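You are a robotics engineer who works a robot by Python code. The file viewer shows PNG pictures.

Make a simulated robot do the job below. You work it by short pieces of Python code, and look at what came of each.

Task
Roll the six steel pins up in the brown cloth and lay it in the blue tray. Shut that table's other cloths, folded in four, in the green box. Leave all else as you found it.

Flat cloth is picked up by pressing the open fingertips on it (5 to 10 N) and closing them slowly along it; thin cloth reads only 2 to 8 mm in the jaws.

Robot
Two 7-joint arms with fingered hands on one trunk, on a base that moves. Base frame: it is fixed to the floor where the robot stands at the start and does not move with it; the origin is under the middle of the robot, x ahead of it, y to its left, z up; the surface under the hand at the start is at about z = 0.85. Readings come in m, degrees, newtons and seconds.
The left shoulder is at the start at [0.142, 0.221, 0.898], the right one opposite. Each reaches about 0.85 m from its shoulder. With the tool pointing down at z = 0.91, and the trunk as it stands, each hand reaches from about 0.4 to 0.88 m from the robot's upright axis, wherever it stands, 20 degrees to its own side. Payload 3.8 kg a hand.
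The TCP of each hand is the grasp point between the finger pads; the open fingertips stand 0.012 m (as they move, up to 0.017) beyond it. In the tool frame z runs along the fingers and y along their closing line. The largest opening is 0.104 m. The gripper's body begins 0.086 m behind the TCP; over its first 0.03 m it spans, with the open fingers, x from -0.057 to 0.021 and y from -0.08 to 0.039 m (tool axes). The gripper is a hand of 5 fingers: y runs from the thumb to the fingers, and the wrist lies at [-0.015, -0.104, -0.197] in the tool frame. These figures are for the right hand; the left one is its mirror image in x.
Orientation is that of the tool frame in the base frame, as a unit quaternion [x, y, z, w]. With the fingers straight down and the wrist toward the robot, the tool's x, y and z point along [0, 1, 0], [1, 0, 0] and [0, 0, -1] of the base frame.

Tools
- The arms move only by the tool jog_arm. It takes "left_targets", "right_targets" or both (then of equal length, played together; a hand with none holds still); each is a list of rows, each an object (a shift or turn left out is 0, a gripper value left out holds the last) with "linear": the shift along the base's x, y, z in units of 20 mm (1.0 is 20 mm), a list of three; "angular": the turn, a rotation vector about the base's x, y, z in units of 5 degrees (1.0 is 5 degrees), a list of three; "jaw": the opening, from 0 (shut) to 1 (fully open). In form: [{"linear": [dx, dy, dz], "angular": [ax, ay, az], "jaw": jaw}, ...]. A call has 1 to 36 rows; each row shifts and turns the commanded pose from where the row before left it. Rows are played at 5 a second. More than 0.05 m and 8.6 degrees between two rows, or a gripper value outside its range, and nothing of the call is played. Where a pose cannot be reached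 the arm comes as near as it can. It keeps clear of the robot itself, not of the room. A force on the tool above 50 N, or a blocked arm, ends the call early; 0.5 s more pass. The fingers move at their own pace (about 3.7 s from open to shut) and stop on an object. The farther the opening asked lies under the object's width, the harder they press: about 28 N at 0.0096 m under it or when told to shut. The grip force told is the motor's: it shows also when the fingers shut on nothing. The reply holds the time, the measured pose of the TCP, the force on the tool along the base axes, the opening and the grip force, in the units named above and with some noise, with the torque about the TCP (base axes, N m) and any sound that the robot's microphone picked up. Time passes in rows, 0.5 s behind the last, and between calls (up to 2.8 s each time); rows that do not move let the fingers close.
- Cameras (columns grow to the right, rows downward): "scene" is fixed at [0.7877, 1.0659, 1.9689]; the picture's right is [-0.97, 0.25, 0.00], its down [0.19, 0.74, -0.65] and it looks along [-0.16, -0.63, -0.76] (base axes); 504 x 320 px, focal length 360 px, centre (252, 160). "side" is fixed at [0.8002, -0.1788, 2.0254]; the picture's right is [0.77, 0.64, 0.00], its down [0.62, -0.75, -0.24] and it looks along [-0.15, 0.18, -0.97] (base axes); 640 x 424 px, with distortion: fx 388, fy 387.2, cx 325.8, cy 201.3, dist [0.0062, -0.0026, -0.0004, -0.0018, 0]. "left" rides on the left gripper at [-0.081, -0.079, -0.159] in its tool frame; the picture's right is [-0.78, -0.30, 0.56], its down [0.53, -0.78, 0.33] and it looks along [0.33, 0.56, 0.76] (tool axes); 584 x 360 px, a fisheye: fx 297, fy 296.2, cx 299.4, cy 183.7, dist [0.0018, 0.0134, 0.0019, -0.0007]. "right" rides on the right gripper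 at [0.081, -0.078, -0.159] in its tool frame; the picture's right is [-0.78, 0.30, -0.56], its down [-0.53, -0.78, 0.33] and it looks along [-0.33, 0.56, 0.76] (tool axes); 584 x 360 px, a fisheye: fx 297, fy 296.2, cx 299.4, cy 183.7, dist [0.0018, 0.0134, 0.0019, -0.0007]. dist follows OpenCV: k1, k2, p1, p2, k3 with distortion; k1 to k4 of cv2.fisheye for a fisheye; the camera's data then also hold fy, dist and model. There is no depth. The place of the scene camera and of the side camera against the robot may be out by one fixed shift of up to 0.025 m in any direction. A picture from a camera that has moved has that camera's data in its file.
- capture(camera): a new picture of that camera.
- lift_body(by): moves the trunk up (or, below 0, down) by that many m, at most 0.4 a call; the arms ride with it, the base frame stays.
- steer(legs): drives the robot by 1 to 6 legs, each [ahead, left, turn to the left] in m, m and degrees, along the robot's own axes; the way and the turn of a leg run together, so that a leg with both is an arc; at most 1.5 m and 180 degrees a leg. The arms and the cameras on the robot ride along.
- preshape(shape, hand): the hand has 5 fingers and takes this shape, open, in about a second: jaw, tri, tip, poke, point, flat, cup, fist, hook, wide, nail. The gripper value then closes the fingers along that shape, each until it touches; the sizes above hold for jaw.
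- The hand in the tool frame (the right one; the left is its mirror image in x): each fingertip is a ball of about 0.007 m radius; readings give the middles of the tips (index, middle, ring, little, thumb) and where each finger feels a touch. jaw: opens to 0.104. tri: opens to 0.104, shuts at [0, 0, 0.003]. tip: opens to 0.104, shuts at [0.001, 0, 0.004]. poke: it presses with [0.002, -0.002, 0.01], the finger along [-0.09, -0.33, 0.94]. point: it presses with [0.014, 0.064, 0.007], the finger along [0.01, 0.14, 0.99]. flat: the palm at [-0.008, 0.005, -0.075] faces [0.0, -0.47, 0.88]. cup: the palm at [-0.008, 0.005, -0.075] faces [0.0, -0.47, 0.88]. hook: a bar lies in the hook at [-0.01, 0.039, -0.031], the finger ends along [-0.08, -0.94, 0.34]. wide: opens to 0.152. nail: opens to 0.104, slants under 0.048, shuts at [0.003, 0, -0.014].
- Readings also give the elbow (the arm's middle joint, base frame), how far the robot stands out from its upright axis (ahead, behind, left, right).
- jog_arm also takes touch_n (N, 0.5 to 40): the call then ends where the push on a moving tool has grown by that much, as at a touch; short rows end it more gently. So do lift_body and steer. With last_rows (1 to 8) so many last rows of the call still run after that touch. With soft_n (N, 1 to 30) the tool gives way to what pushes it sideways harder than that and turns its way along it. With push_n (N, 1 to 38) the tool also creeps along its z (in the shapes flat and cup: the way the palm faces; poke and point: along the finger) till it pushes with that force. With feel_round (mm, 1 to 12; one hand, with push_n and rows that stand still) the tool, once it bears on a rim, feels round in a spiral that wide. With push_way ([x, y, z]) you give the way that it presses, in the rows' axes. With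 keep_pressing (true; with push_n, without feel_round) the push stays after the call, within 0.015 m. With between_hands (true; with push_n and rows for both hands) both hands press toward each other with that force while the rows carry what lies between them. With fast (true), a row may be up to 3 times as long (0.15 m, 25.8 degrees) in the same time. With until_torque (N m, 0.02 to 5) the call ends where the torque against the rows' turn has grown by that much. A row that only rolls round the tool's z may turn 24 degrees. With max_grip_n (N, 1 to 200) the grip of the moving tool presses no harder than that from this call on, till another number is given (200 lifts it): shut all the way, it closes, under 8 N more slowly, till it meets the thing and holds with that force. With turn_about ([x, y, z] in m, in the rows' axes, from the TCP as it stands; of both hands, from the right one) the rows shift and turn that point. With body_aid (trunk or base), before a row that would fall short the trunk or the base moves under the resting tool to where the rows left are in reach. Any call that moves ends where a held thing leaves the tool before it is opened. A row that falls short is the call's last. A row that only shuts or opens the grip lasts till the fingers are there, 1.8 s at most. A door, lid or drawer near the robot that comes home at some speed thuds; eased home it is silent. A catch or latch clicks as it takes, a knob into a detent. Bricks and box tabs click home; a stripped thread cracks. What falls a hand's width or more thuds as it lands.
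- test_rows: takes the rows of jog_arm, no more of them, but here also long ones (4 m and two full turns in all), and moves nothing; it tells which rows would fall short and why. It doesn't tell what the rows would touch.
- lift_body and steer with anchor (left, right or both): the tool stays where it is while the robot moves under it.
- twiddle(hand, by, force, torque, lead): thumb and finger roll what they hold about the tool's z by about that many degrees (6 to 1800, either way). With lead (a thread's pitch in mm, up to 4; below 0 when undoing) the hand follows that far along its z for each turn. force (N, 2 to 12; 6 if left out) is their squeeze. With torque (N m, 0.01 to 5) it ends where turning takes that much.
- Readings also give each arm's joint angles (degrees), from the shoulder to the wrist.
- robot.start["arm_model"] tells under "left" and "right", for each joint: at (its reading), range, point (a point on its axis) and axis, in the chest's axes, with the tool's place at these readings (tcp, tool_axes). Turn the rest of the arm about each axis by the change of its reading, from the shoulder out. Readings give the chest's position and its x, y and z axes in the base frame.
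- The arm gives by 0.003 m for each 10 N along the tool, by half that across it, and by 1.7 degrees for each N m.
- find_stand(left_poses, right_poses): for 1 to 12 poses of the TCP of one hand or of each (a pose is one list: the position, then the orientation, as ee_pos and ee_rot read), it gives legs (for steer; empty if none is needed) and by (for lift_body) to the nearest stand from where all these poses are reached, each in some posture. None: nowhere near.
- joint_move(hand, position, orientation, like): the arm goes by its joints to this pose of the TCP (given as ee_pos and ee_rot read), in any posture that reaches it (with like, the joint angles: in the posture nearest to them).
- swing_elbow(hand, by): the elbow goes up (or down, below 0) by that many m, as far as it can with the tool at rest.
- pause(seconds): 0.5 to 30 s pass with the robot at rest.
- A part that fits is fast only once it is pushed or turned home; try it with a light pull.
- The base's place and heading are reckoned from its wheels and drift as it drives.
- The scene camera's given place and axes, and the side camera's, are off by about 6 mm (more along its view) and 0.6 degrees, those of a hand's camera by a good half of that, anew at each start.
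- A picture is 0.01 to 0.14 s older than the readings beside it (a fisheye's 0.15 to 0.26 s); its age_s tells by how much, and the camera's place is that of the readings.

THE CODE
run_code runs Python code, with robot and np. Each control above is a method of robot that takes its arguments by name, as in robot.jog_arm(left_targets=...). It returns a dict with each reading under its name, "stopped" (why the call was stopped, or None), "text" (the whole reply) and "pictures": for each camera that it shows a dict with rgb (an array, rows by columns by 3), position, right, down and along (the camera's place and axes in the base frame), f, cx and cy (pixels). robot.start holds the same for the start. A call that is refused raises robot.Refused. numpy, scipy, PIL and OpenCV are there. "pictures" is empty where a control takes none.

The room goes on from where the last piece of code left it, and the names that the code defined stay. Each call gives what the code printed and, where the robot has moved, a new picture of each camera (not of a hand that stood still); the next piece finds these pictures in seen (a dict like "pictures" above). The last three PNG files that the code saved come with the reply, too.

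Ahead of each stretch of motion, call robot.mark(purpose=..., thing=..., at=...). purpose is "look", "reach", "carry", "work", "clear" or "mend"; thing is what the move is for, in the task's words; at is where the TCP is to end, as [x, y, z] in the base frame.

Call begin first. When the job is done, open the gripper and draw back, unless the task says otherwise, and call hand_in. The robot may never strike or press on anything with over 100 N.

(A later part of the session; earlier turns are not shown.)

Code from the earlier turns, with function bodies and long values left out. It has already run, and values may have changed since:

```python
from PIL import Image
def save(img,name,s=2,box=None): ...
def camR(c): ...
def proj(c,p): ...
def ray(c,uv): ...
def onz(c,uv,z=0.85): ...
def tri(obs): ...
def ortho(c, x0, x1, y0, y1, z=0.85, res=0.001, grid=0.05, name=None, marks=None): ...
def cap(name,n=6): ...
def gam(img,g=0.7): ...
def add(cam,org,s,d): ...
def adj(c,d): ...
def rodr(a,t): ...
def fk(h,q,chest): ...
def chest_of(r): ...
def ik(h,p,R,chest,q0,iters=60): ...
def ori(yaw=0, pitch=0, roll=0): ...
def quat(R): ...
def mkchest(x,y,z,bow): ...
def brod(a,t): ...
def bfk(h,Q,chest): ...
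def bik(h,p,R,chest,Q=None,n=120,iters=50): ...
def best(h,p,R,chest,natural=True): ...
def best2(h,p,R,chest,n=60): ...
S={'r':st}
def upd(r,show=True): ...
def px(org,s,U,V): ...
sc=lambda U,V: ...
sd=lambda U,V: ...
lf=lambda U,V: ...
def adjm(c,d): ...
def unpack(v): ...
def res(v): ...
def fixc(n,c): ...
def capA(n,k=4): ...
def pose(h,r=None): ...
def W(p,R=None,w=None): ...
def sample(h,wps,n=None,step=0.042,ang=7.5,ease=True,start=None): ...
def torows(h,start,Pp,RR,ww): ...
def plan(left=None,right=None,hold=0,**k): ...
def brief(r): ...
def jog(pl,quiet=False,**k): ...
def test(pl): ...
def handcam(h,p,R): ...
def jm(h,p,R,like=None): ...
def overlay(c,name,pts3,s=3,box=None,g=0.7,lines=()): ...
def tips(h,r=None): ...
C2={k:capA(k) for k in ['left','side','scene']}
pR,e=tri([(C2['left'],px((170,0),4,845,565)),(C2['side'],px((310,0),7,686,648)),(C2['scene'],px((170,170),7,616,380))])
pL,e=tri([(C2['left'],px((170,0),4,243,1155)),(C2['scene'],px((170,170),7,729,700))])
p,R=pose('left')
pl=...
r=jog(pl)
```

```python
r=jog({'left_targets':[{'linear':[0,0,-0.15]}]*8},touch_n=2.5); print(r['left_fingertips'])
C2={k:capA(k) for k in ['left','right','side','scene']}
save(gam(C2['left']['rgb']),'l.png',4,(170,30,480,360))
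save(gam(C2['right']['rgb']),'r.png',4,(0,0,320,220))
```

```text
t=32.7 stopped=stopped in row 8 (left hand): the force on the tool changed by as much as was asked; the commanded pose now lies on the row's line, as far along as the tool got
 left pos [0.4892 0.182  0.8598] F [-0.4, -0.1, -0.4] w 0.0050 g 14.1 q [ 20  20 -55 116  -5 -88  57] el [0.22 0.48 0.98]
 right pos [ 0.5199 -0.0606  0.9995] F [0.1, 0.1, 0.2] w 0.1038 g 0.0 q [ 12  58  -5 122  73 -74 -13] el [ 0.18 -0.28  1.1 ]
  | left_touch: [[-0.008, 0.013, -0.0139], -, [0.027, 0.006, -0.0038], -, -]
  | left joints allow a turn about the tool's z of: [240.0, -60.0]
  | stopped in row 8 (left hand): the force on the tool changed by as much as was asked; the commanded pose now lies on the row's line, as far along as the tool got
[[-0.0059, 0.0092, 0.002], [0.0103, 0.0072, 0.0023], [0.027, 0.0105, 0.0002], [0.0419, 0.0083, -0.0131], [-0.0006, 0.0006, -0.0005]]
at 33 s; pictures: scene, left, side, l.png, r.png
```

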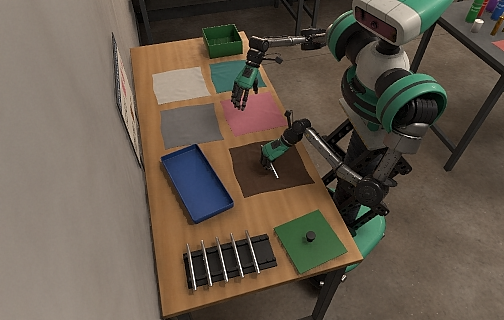

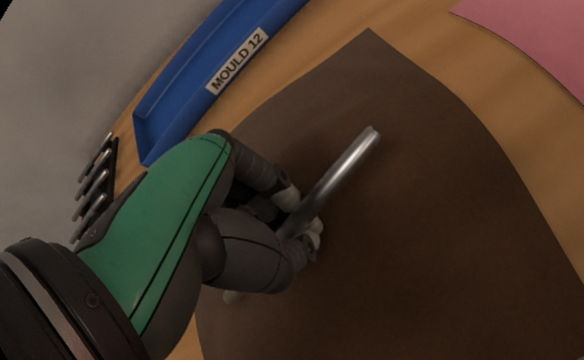

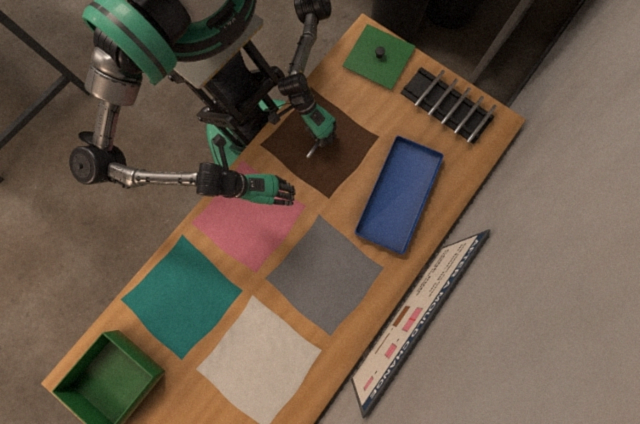

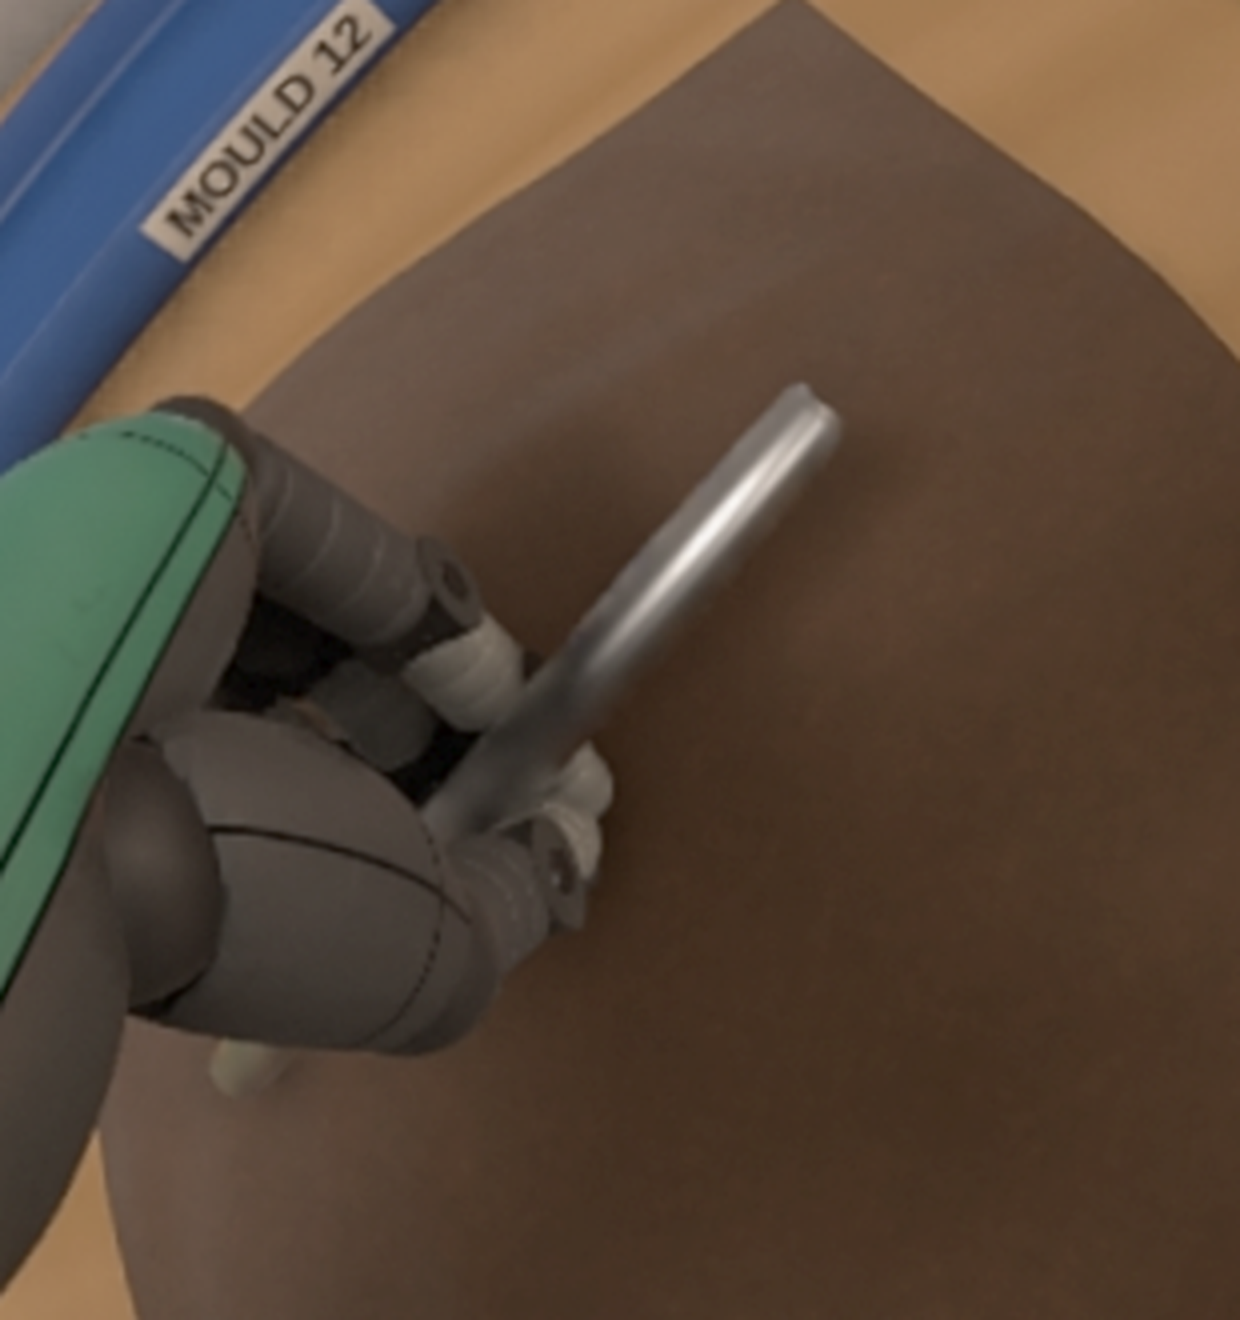

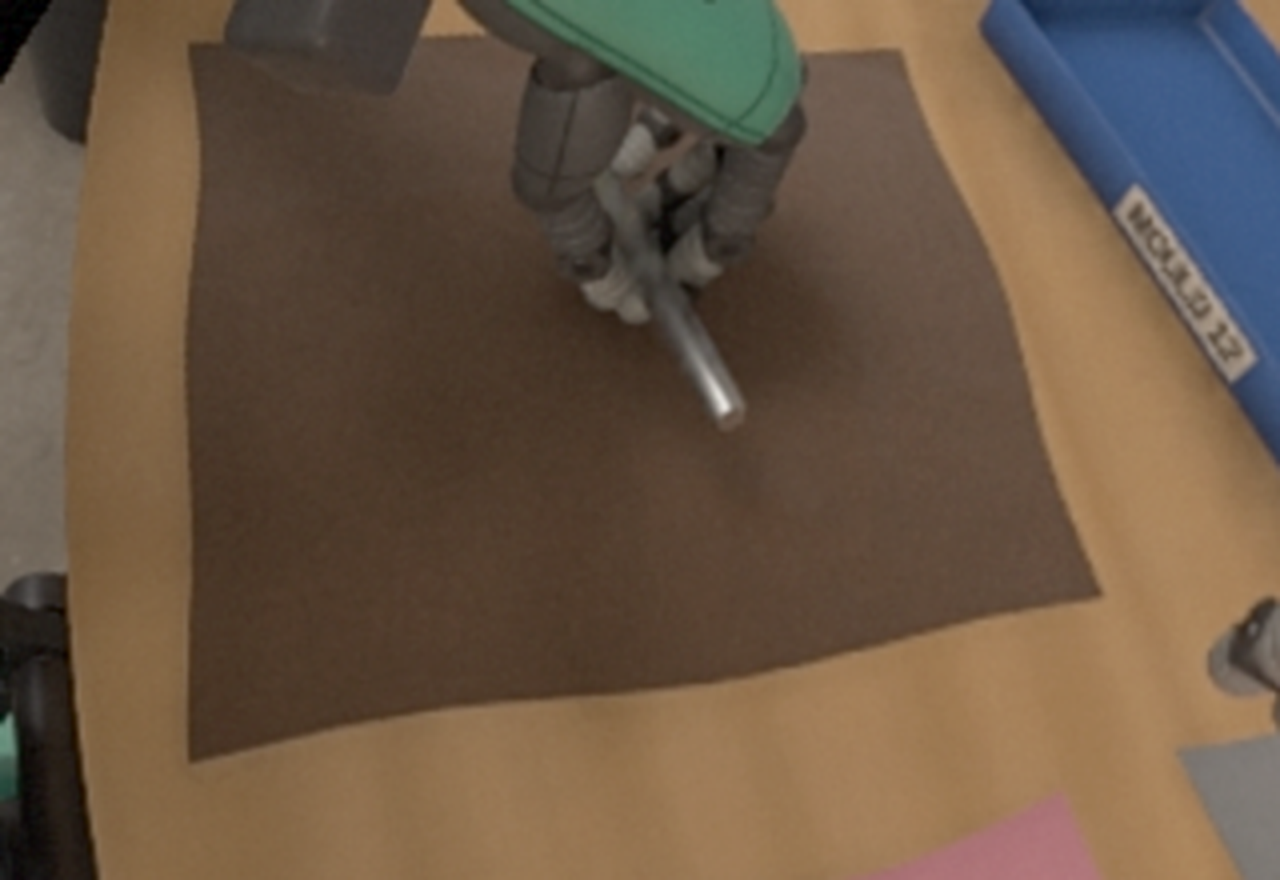

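```python
robot.mark(purpose='clear',thing='steel pin',at=[0.492,0.186,0.89])
rows=[{'linear':[0,0,0.075],'jaw':0.009/0.104},{'jaw':0.013/0.104},{'jaw':0.017/0.104},{'jaw':0.021/0.104},{'linear':[0,0,0.4]},{'linear':[0,0,0.8]},{'linear':[0.1,0.2,0.5]}]
r=jog({'left_targets':rows})
cr=capA('right'); save(gam(cr['rgb']),'r.png',4,(0,0,320,220))
```

```text
t=35.4 stopped=None
 left pos [0.4904 0.1862 0.8951] F [-0.1, 0.0, 0.2] w 0.0193 g 0.1 q [ 22  19 -53 120  -3 -93  55] el [0.23 0.48 0.99]
 right pos [ 0.5197 -0.0606  0.9996] F [0.2, 0.1, 0.0] w 0.1038 g 0.1 q [ 12  58  -5 122  73 -74 -13] el [ 0.18 -0.28  1.1 ]
  | left joints allow a turn about the tool's z of: [240.0, -50.0]
at 35 s; pictures: scene, left, side, r.png
```

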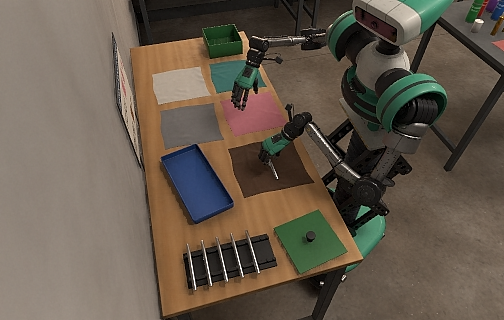

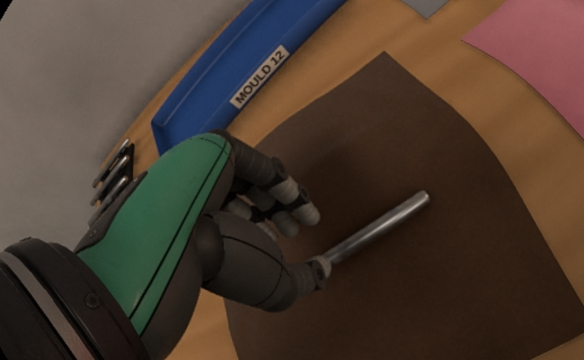

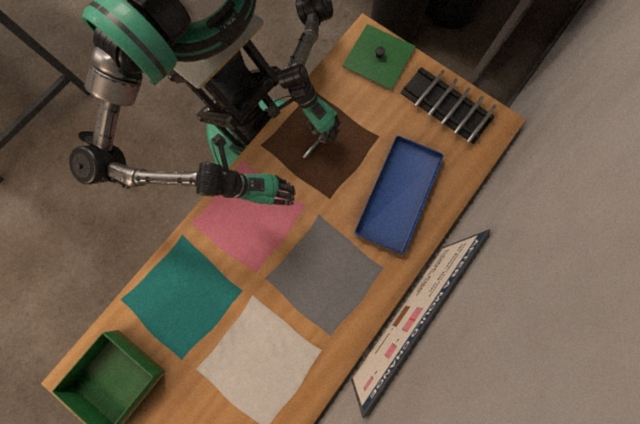

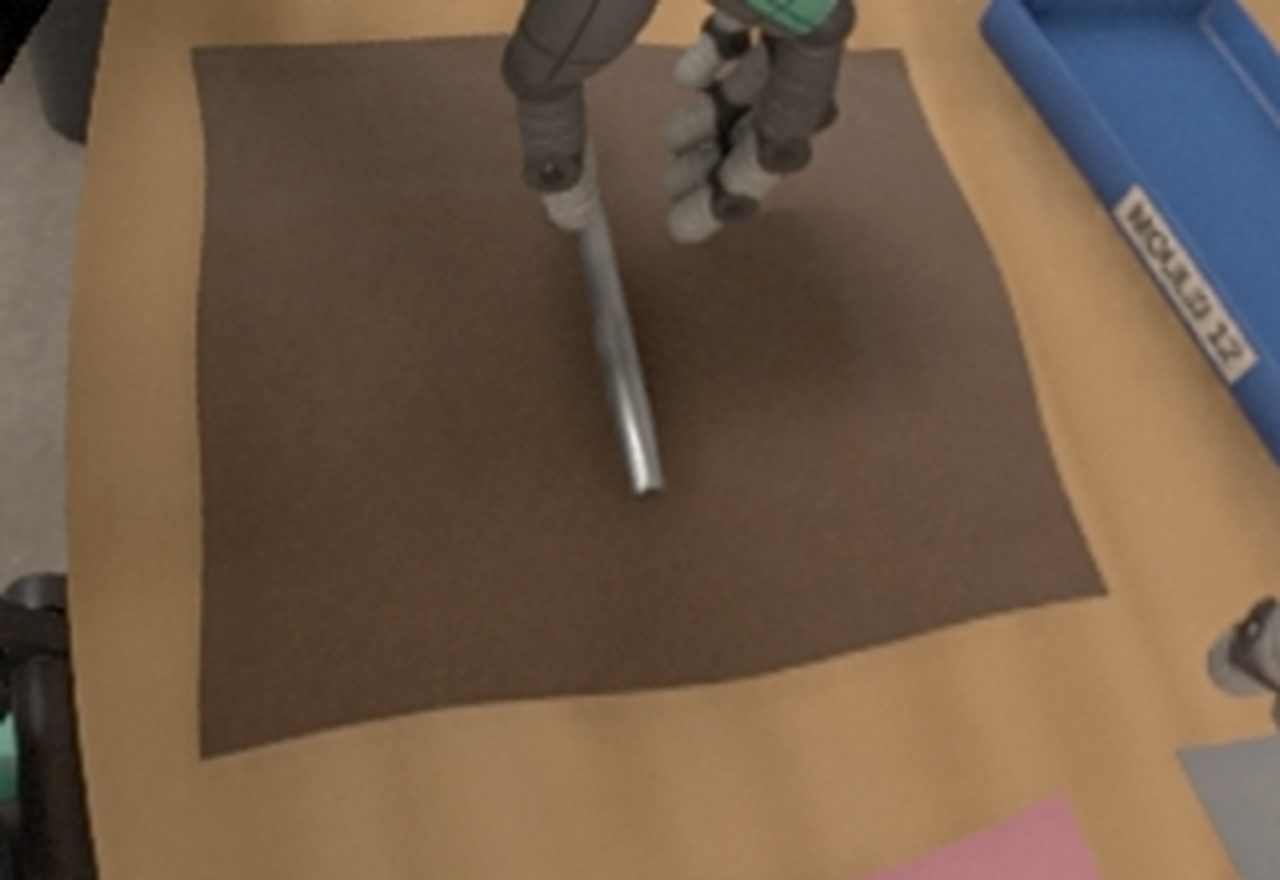

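```python
cl=capA('left'); cs_=capA('side'); cn=capA('scene')
a=ortho(cr,0.32,0.66,0.02,0.35,z=0.858,res=0.0006,grid=0.05); b=ortho(cl,0.32,0.66,0.02,0.35,z=0.858,res=0.0006,grid=0.05); c=ortho(cn,0.32,0.66,0.02,0.35,z=0.858,res=0.0006,grid=0.05)
Image.fromarray(gam(np.hstack([a,b,c]))).save('o.png')
save(gam(cr['rgb']),'r.png',10,(110,0,230,80))
print(S['r']['left_fingertips'])
```

```text
[[-0.0058, 0.0169, 0.0037], [0.0111, 0.0177, 0.0039], [0.0271, 0.0181, -0.0004], [0.0425, 0.0204, -0.0132], [0.0002, -0.0184, 0.0025]]
at 35 s; pictures: o.png, r.png
```

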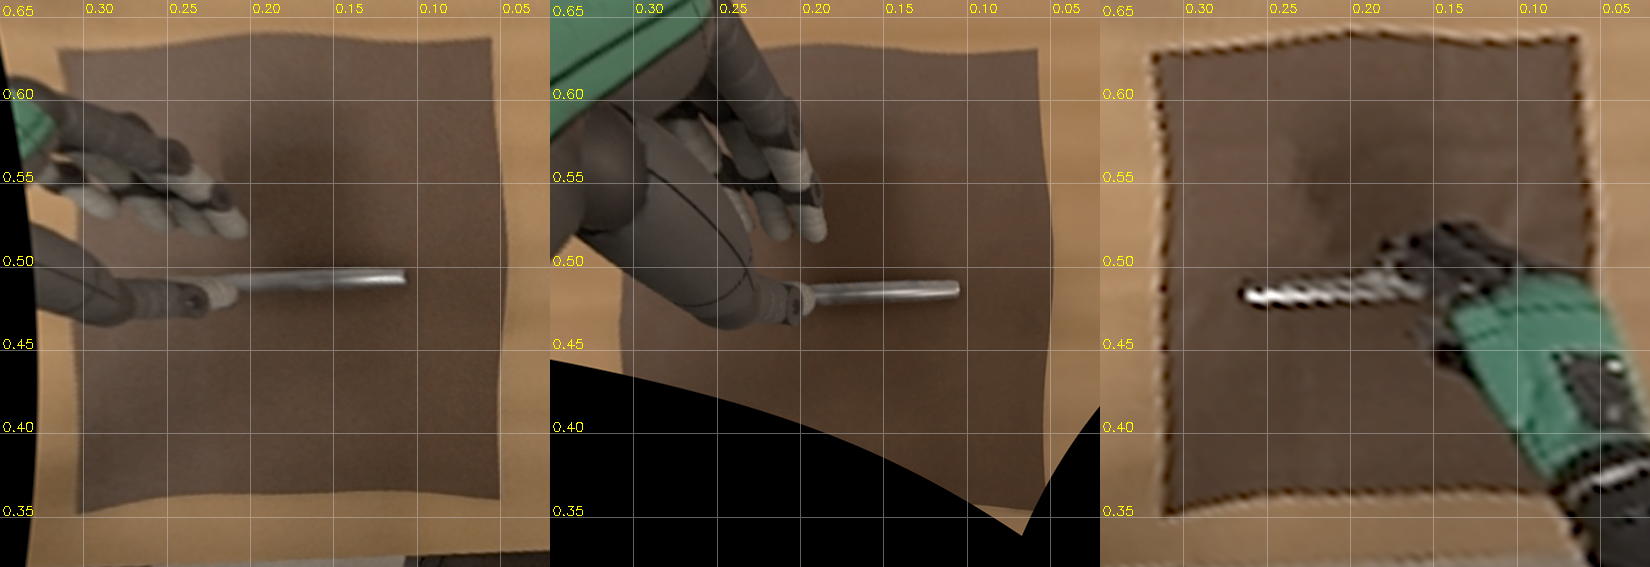

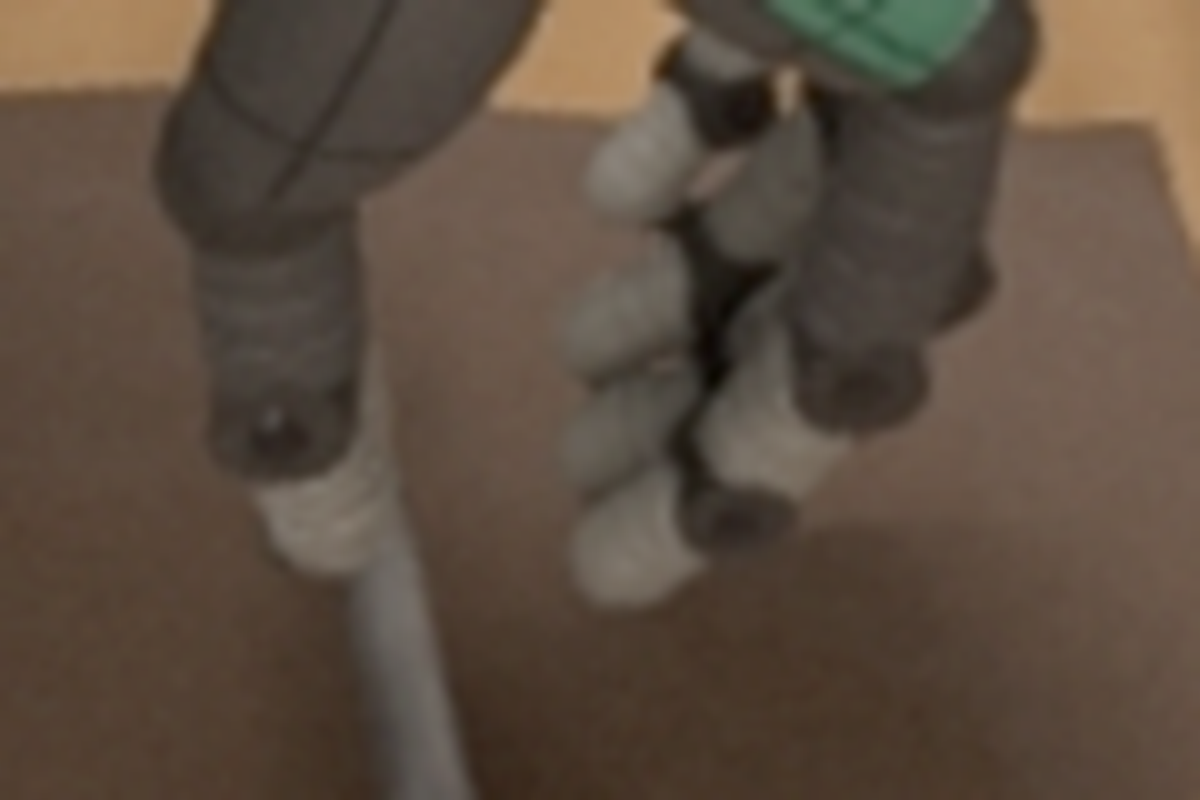

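```python
def pinpos(k): return np.array([0.604+0.0502*k,0.544+0.0013*k,0.8775])
def fetch(k,pitch=0,dz=0,dx=0,dy=0):
    g=pinpos(k)+[dx,dy,dz]; R=ori(1.4,pitch); up=-R[:,2]
    robot.mark(purpose='reach',thing='steel pin',at=[float(x) for x in g])
    p,_=pose('left')
    r=jog(plan(left=[W(p*0.75+g*0.25+[0,0,0.035],None,0.03),W(g+[-0.025,-0.06,0.05],R),W(g+up*0.03),W(g)]),quiet=True)
    if r['stopped']: brief(r); return r
    r=jog({'left_targets':[{'jaw':0.0}]},max_grip_n=8); print(r['left_fingertips']); return r
r=fetch(1)
```

```text
t=40.0 stopped=None
 left pos [0.6552 0.5458 0.8765] F [2.8, -0.1, 0.1] w 0.0063 g 7.6 q [ 24  47 -20  89  40 -59  16] el [0.22 0.61 1.06]
 right pos [ 0.5202 -0.0604  0.9995] F [0.0, 0.1, 0.2] w 0.1038 g 0.1 q [ 12  58  -5 122  73 -74 -13] el [ 0.18 -0.29  1.1 ]
  | left_mean force: [1.34, -0.17, 0.49]
  | left_touch: [[-0.0064, 0.0067, 0.0029], [0.0115, 0.0066, 0.0014], [0.0271, 0.0058, 0.001], -, [0.0, -0.0065, 0.0008]]
  | right_mean force: [0.09, 0.05, 0.14]
  | left joints allow a turn about the tool's z of: [90.0, -130.0]
[[-0.0063, 0.0101, 0.005], [0.0108, 0.0109, 0.0044], [0.0268, 0.0104, 0.0012], [0.043, 0.0055, -0.0121], [-0.0003, -0.0111, 0.0027]]
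at 40 s; pictures: scene, left, side
```

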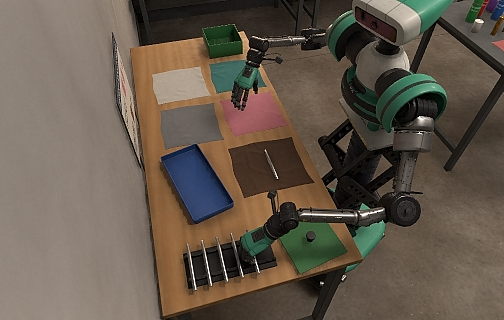

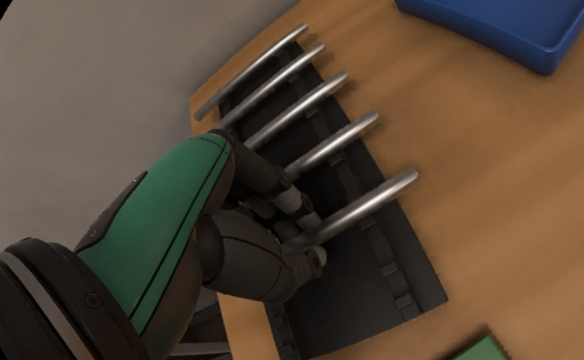

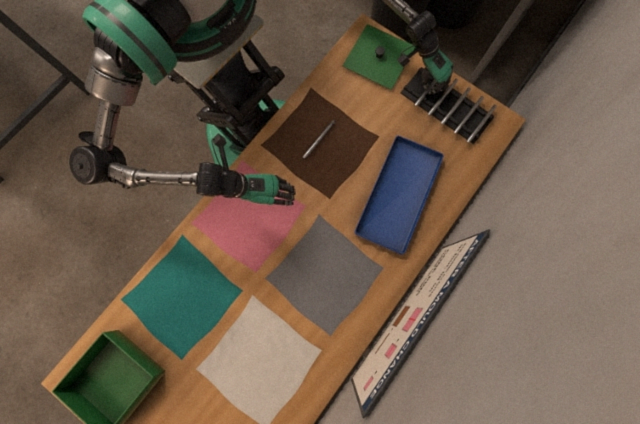

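```python
def carry(xd,xe,z=0.8635,y=0.184,yaw=1.6):
    robot.mark(purpose='carry',thing='steel pin',at=[xe,y,z])
    p,R=pose('left'); R1=ori(yaw)
    e=np.array([xd,y,z])
    wp=[W(p+[0,0,0.018]),W(p+[-0.008,-0.015,0.036]),W(p*0.75+e*0.25+[0,0,0.05]),W([xd+0.012,y+0.04,0.895],R1),W([xd,y,0.878]),W([xd,y,z+0.001])]
    pl=plan(left=wp,step=0.038)
    n=int(np.ceil(abs(xe-xd)/0.005))
    rows=pl['left_targets']+[{'linear':[0,0,0]}]*(1 if n else 0)+[{'linear':[(xe-xd)/n/0.02,0,0]} for _ in range(n)]
    return jog({'left_targets':rows})
def release(dz=-0.001,w=0.017):
    p,R=pose('left')
    robot.mark(purpose='clear',thing='steel pin',at=[float(p[0]),float(p[1]),0.885])
    rows=[{'linear':[0,0,dz/0.02],'jaw':0.010/0.104},{'jaw':0.0135/0.104},{'jaw':w/0.104},{'linear':[0,0,0.3]},{'linear':[0,0,0.8]}]
    return jog({'left_targets':rows},quiet=True)
def lookcloth(name='o.png',z=0.858,x0=0.32,x1=0.66,cams=('right','left','scene')):
    ims=[ortho(capA(n),x0,x1,0.02,0.35,z=z,res=0.0006,grid=0.05) for n in cams]
    Image.fromarray(gam(np.hstack(ims))).save(name)
r=carry(0.454,0.454)
if not r['stopped']:
    r=release(); lookcloth()
```

```text
t=43.3 stopped=None
 left pos [0.4528 0.1832 0.8656] F [-0.4, -0.8, -0.6] w 0.0061 g 8.2 q [ 15  20 -57 122 -11 -93  59] el [0.2  0.48 0.97]
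 right pos [ 0.5198 -0.0604  0.9997] F [0.1, 0.1, 0.0] w 0.1038 g 0.0 q [ 12  58  -5 122  73 -74 -13] el [ 0.18 -0.29  1.1 ]
  | left_touch: [[-0.0061, 0.0065, 0.0031], [0.0098, 0.0052, 0.0013], [0.0267, 0.0047, 0.0], -, [-0.0003, -0.0056, 0.0011]]
  | left joints allow a turn about the tool's z of: [260.0, -50.0]
at 45 s; pictures: scene, left, side, o.png
```

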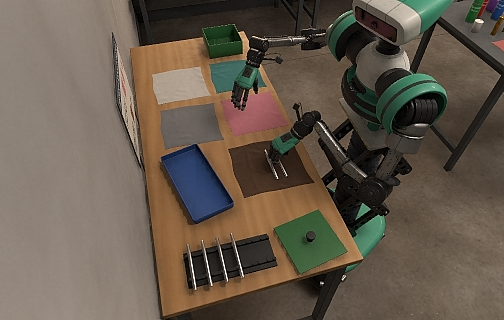

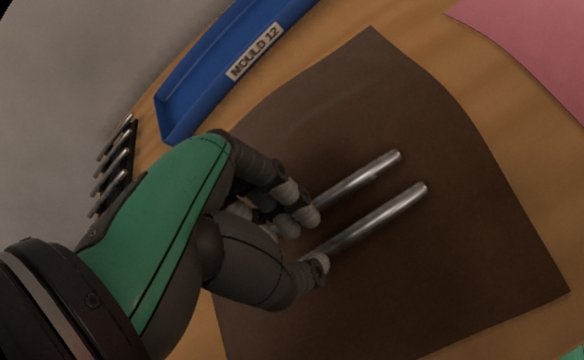

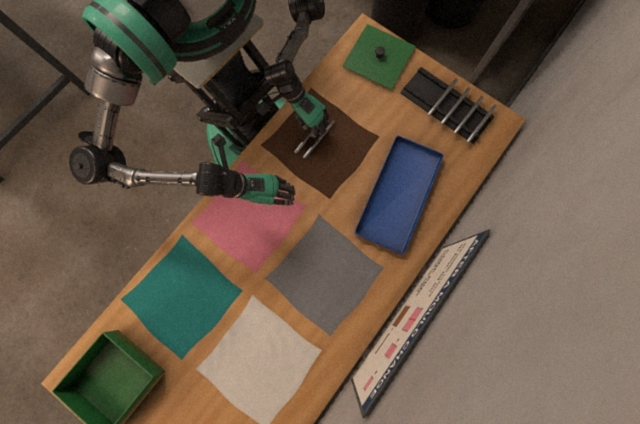

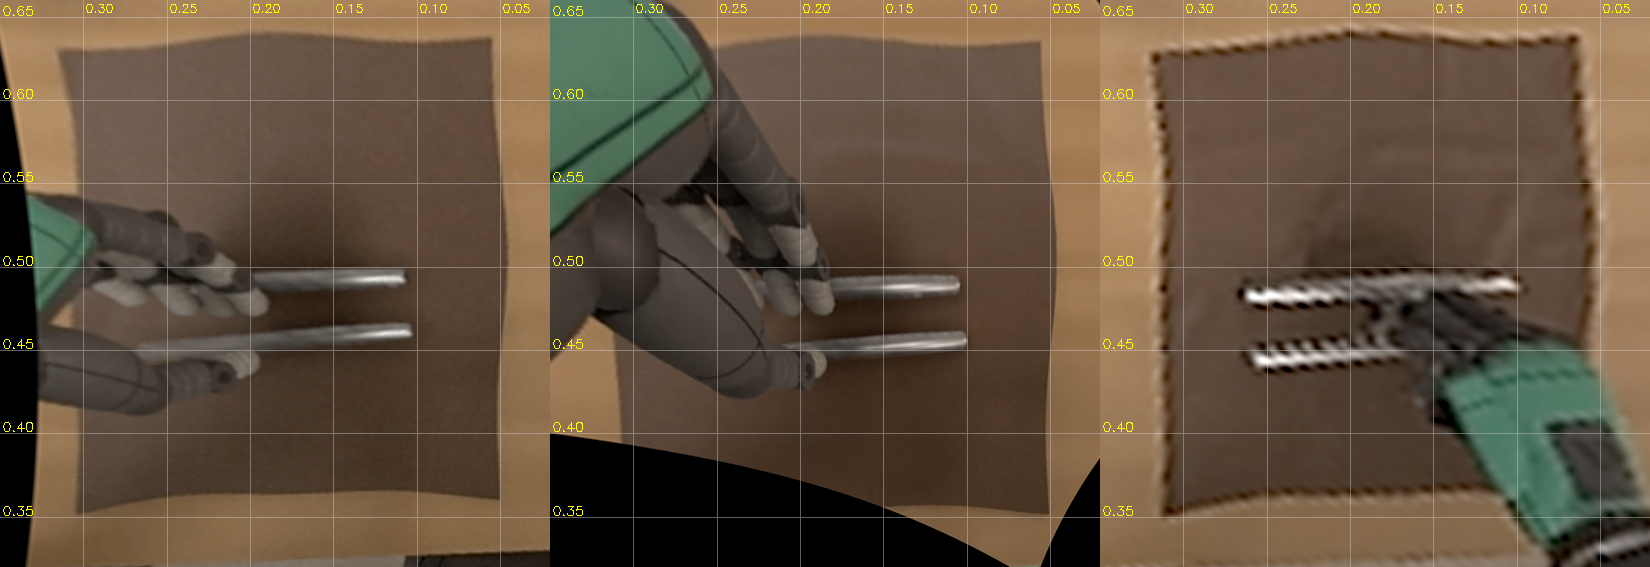

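```python
r=fetch(2,dx=0.001)
```

```text
t=50.0 stopped=None
 left pos [0.7061 0.5463 0.8776] F [2.4, 0.2, 0.3] w 0.0073 g 8.4 q [ 35  38 -22  74  38 -60   9] el [0.27 0.57 1.06]
 right pos [ 0.5201 -0.0605  0.9996] F [-0.1, 0.1, 0.0] w 0.1038 g 0.2 q [ 12  58  -5 122  73 -74 -13] el [ 0.18 -0.29  1.1 ]
  | left_mean force: [1.07, 0.11, 0.44]
  | left_touch: [[-0.0057, 0.0048, 0.0028], [0.0107, 0.0047, 0.0026], [0.0281, 0.0045, 0.0004], -, [-0.0005, -0.0077, 0.0019]]
  | right_mean force: [-0.02, 0.12, -0.09]
  | left joints allow a turn about the tool's z of: [60.0, -100.0]
[[-0.0065, 0.0103, 0.0036], [0.0113, 0.0094, 0.0039], [0.028, 0.0097, 0.0011], [0.0434, 0.0063, -0.0115], [0.0003, -0.0118, 0.0016]]
at 50 s; pictures: scene, left, side
```

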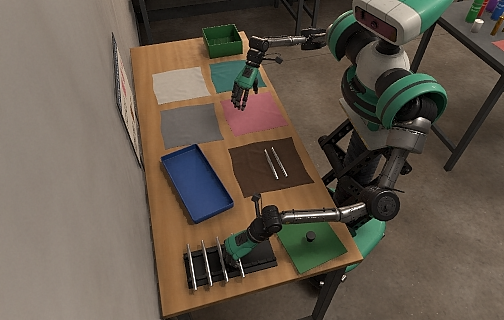

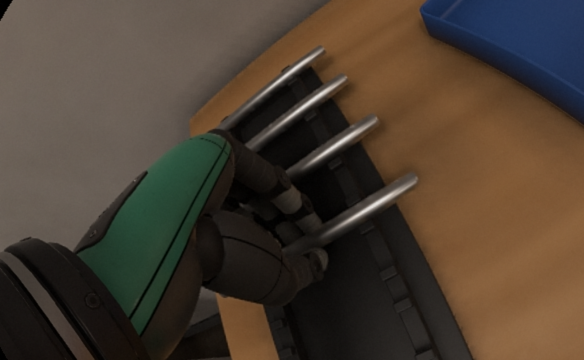

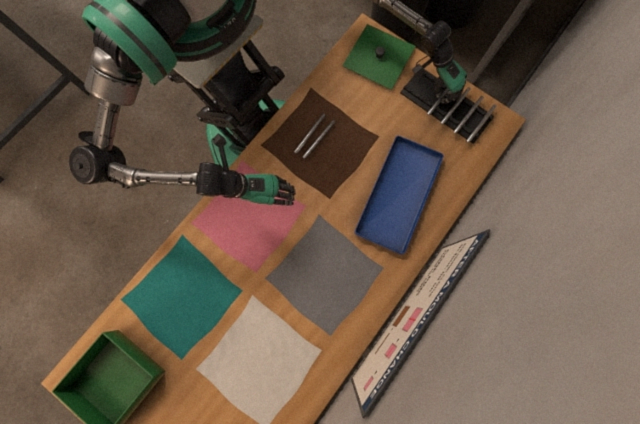

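```python
r=carry(0.423,0.446,y=0.185,yaw=0)
if not r['stopped']:
    r=release(); lookcloth()
```

```text
t=54.6 stopped=None
 left pos [0.4447 0.1846 0.8659] F [-0.4, 0.4, 1.2] w 0.0061 g 7.9 q [ 13  20 -56 123 -12 -92  57] el [0.19 0.48 0.97]
 right pos [ 0.5195 -0.0605  0.9997] F [0.2, 0.4, -0.1] w 0.1038 g 0.0 q [ 12  58  -5 122  73 -74 -13] el [ 0.18 -0.28  1.1 ]
  | left_touch: [[-0.0066, 0.0038, 0.0031], [0.0111, 0.008, 0.0035], [0.0268, 0.002, 0.0002], -, [0.0011, -0.0075, 0.0024]]
  | left joints allow a turn about the tool's z of: [260.0, -50.0]
at 57 s; pictures: scene, left, side, o.png
```

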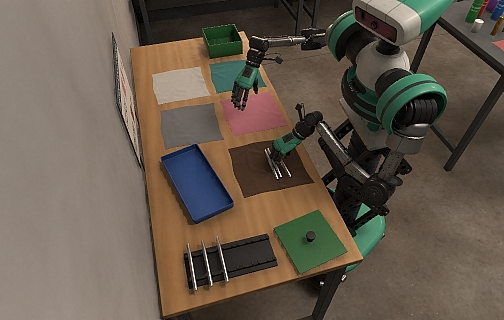

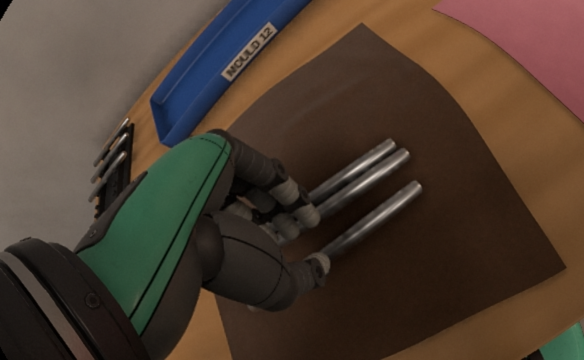

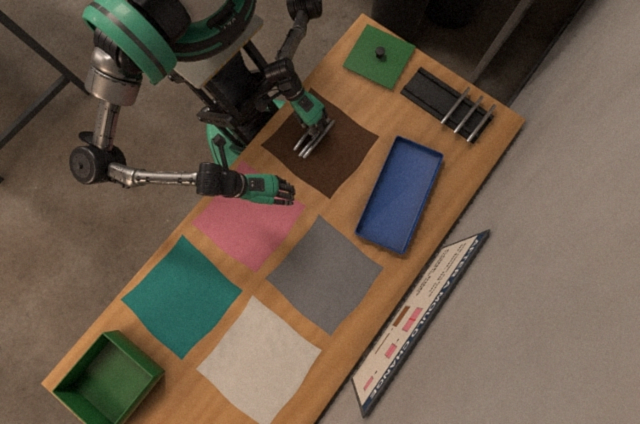

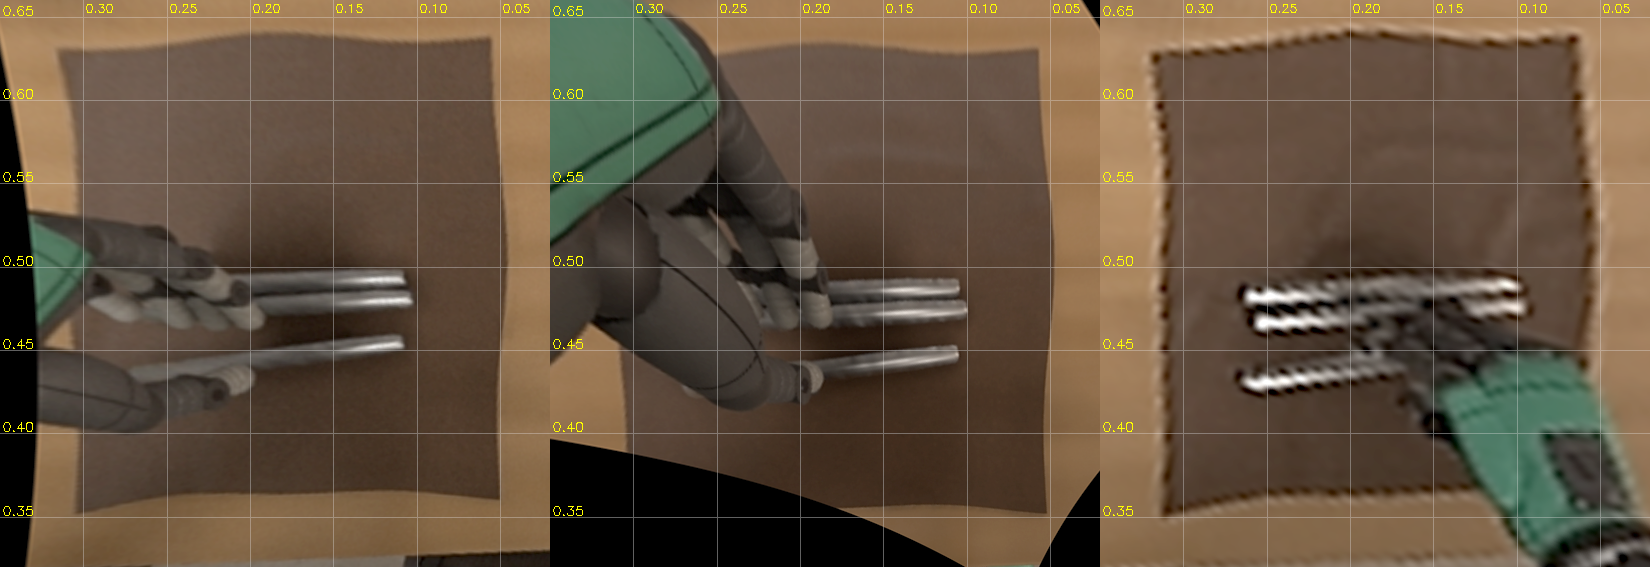

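```python
r=fetch(3,pitch=4,dx=0.001,dz=-0.0005)
```

```text
t=62.2 stopped=None
 left pos [0.7556 0.5478 0.8769] F [1.5, 0.0, 0.3] w 0.0061 g 8.1 q [ 42  32 -22  60  36 -52   3] el [0.31 0.55 1.07]
 right pos [ 0.52   -0.0605  0.9996] F [0.1, 0.3, 0.0] w 0.1038 g 0.0 q [ 12  58  -5 122  73 -74 -13] el [ 0.18 -0.28  1.1 ]
  | left_mean force: [1.03, -0.09, 0.46]
  | left_touch: [[-0.0059, 0.004, 0.0015], [0.0117, 0.0047, 0.0021], [0.0283, 0.0058, -0.0009], -, [-0.0002, -0.007, 0.0008]]
  | right_mean force: [0.07, 0.31, 0.02]
  | left joints allow a turn about the tool's z of: [40.0, -80.0]
[[-0.0059, 0.009, 0.0038], [0.011, 0.0089, 0.004], [0.0285, 0.0102, 0.0001], [0.0421, 0.0056, -0.0123], [-0.0004, -0.0132, 0.004]]
at 62 s; pictures: scene, left, side
```

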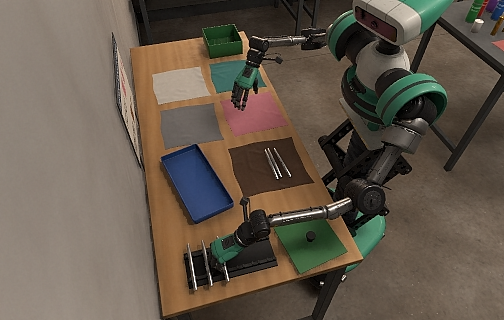

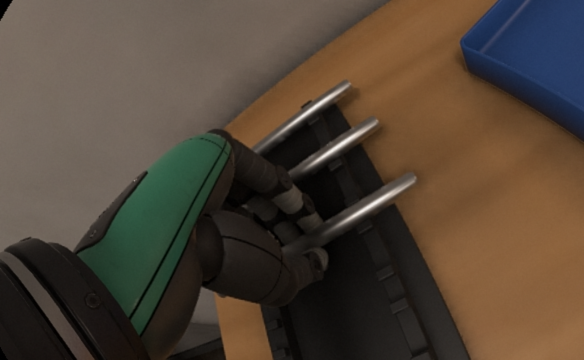

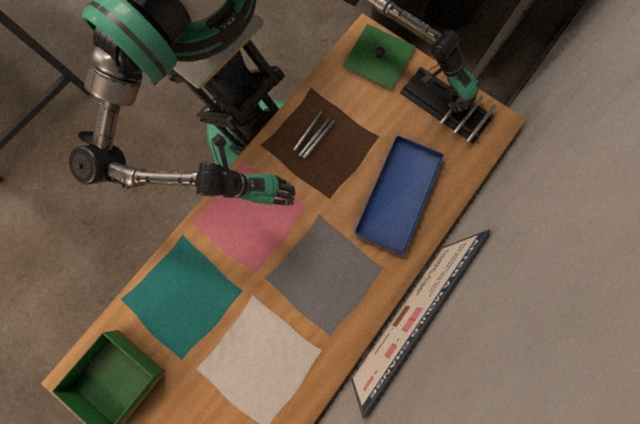

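```python
r=carry(0.411,0.437,y=0.185,yaw=-1.5)
if not r['stopped']:
    r=release(); lookcloth()
```

```text
t=67.2 stopped=None
 left pos [0.4365 0.1849 0.8657] F [-0.5, -0.6, 1.4] w 0.0066 g 7.8 q [  9  19 -54 125 -14 -91  53] el [0.17 0.47 0.97]
 right pos [ 0.5197 -0.0606  0.9997] F [0.1, 0.2, 0.0] w 0.1038 g 0.0 q [ 12  58  -5 122  73 -74 -13] el [ 0.18 -0.28  1.1 ]
  | left_touch: [[-0.0067, 0.0039, 0.0023], [0.0107, 0.0115, 0.0038], [0.0275, 0.0029, 0.0001], -, [-0.0005, -0.0084, 0.0007]]
  | left joints allow a turn about the tool's z of: [260.0, -50.0]
at 70 s; pictures: scene, left, side, o.png
```

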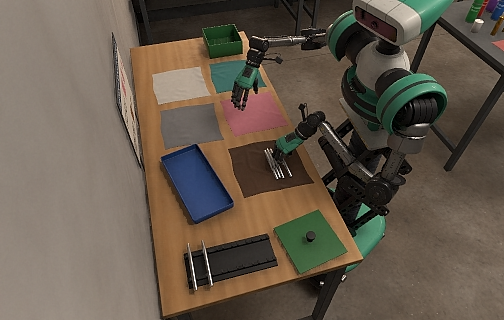

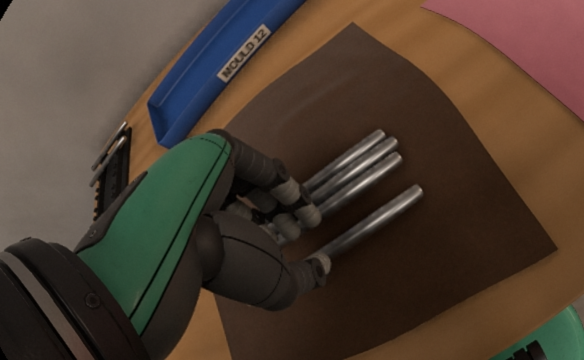

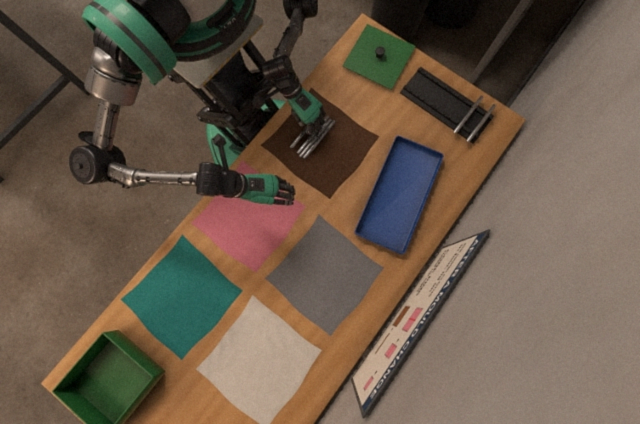

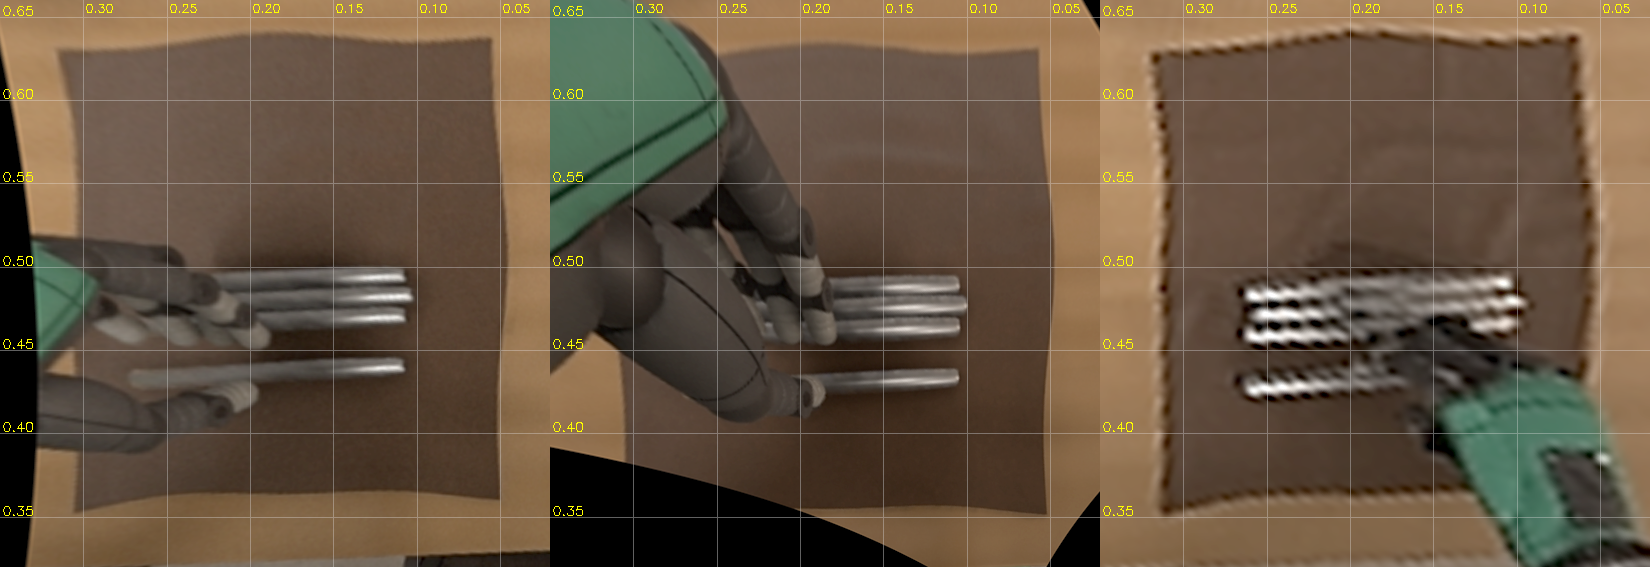

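```python
r=fetch(4,pitch=13,dx=0.001,dz=-0.0003)
```

```text
t=74.8 stopped=None
 left pos [0.8057 0.5494 0.8764] F [0.9, 0.1, 0.7] w 0.0067 g 8.5 q [ 48  27 -22  47  36 -38  -4] el [0.33 0.52 1.08]
 right pos [ 0.52   -0.0605  0.9996] F [0.0, 0.2, 0.0] w 0.1038 g 0.1 q [ 12  58  -5 122  73 -74 -13] el [ 0.18 -0.28  1.1 ]
  | left_mean force: [0.48, -0.1, 0.5]
  | left_touch: [[-0.0058, 0.005, 0.0005], [0.0109, 0.0037, 0.0012], [0.0281, 0.0048, -0.0006], -, [-0.0013, -0.0075, 0.0011]]
  | right_mean force: [0.06, 0.23, -0.07]
  | left joints allow a turn about the tool's z of: [20.0, -70.0]
[[-0.0064, 0.0087, 0.0045], [0.0107, 0.0088, 0.004], [0.0279, 0.0103, 0.0012], [0.0415, 0.0065, -0.0124], [0.0001, -0.0124, 0.0033]]
at 75 s; pictures: scene, left, side
```

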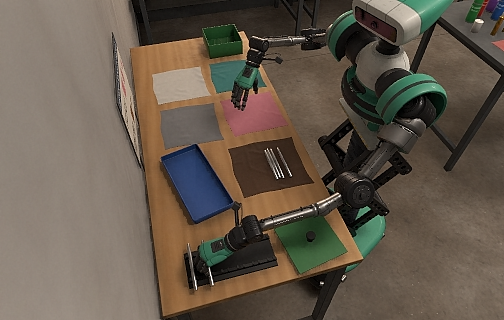

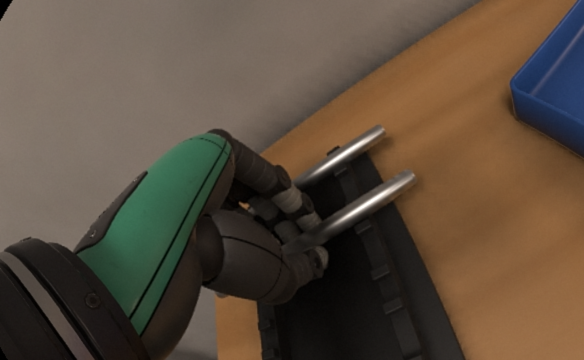

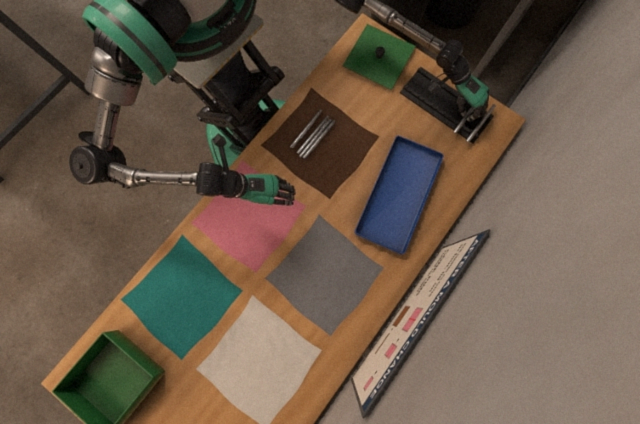

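```python
r=carry(0.402,0.425,y=0.185,yaw=-1.5)
if not r['stopped']:
    r=release(); lookcloth()
g=pinpos(5)+[0.001,0,0]; p,_=pose('left'); R=ori(1.4,26)
test(plan(left=[W(p*0.75+g*0.25+[0,0,0.035],None,0.03),W(g+[-0.025,-0.06,0.05],R),W(g-R[:,2]*0.03),W(g)]))
```

```text
t=80.0 stopped=None
 left pos [0.4246 0.1851 0.8661] F [-0.2, 0.2, 2.4] w 0.0034 g 8.2 q [  4  17 -52 126 -18 -90  50] el [0.15 0.47 0.96]
 right pos [ 0.5196 -0.0606  0.9997] F [0.1, 0.0, -0.2] w 0.1038 g 0.0 q [ 12  58  -5 122  73 -74 -13] el [ 0.18 -0.28  1.1 ]
  | left_touch: [[-0.0091, 0.0089, -0.0158], [0.0097, 0.0114, 0.005], -, -, -]
  | left joints allow a turn about the tool's z of: [260.0, -40.0]
every row is in reach
left fingertips at the last pose, as now bent (base frame): [[0.872, 0.545, 0.88], [0.872, 0.562, 0.881], [0.869, 0.578, 0.884], [0.866, 0.594, 0.896], [0.843, 0.55, 0.867]]
at 82 s; pictures: scene, left, side, o.png
```

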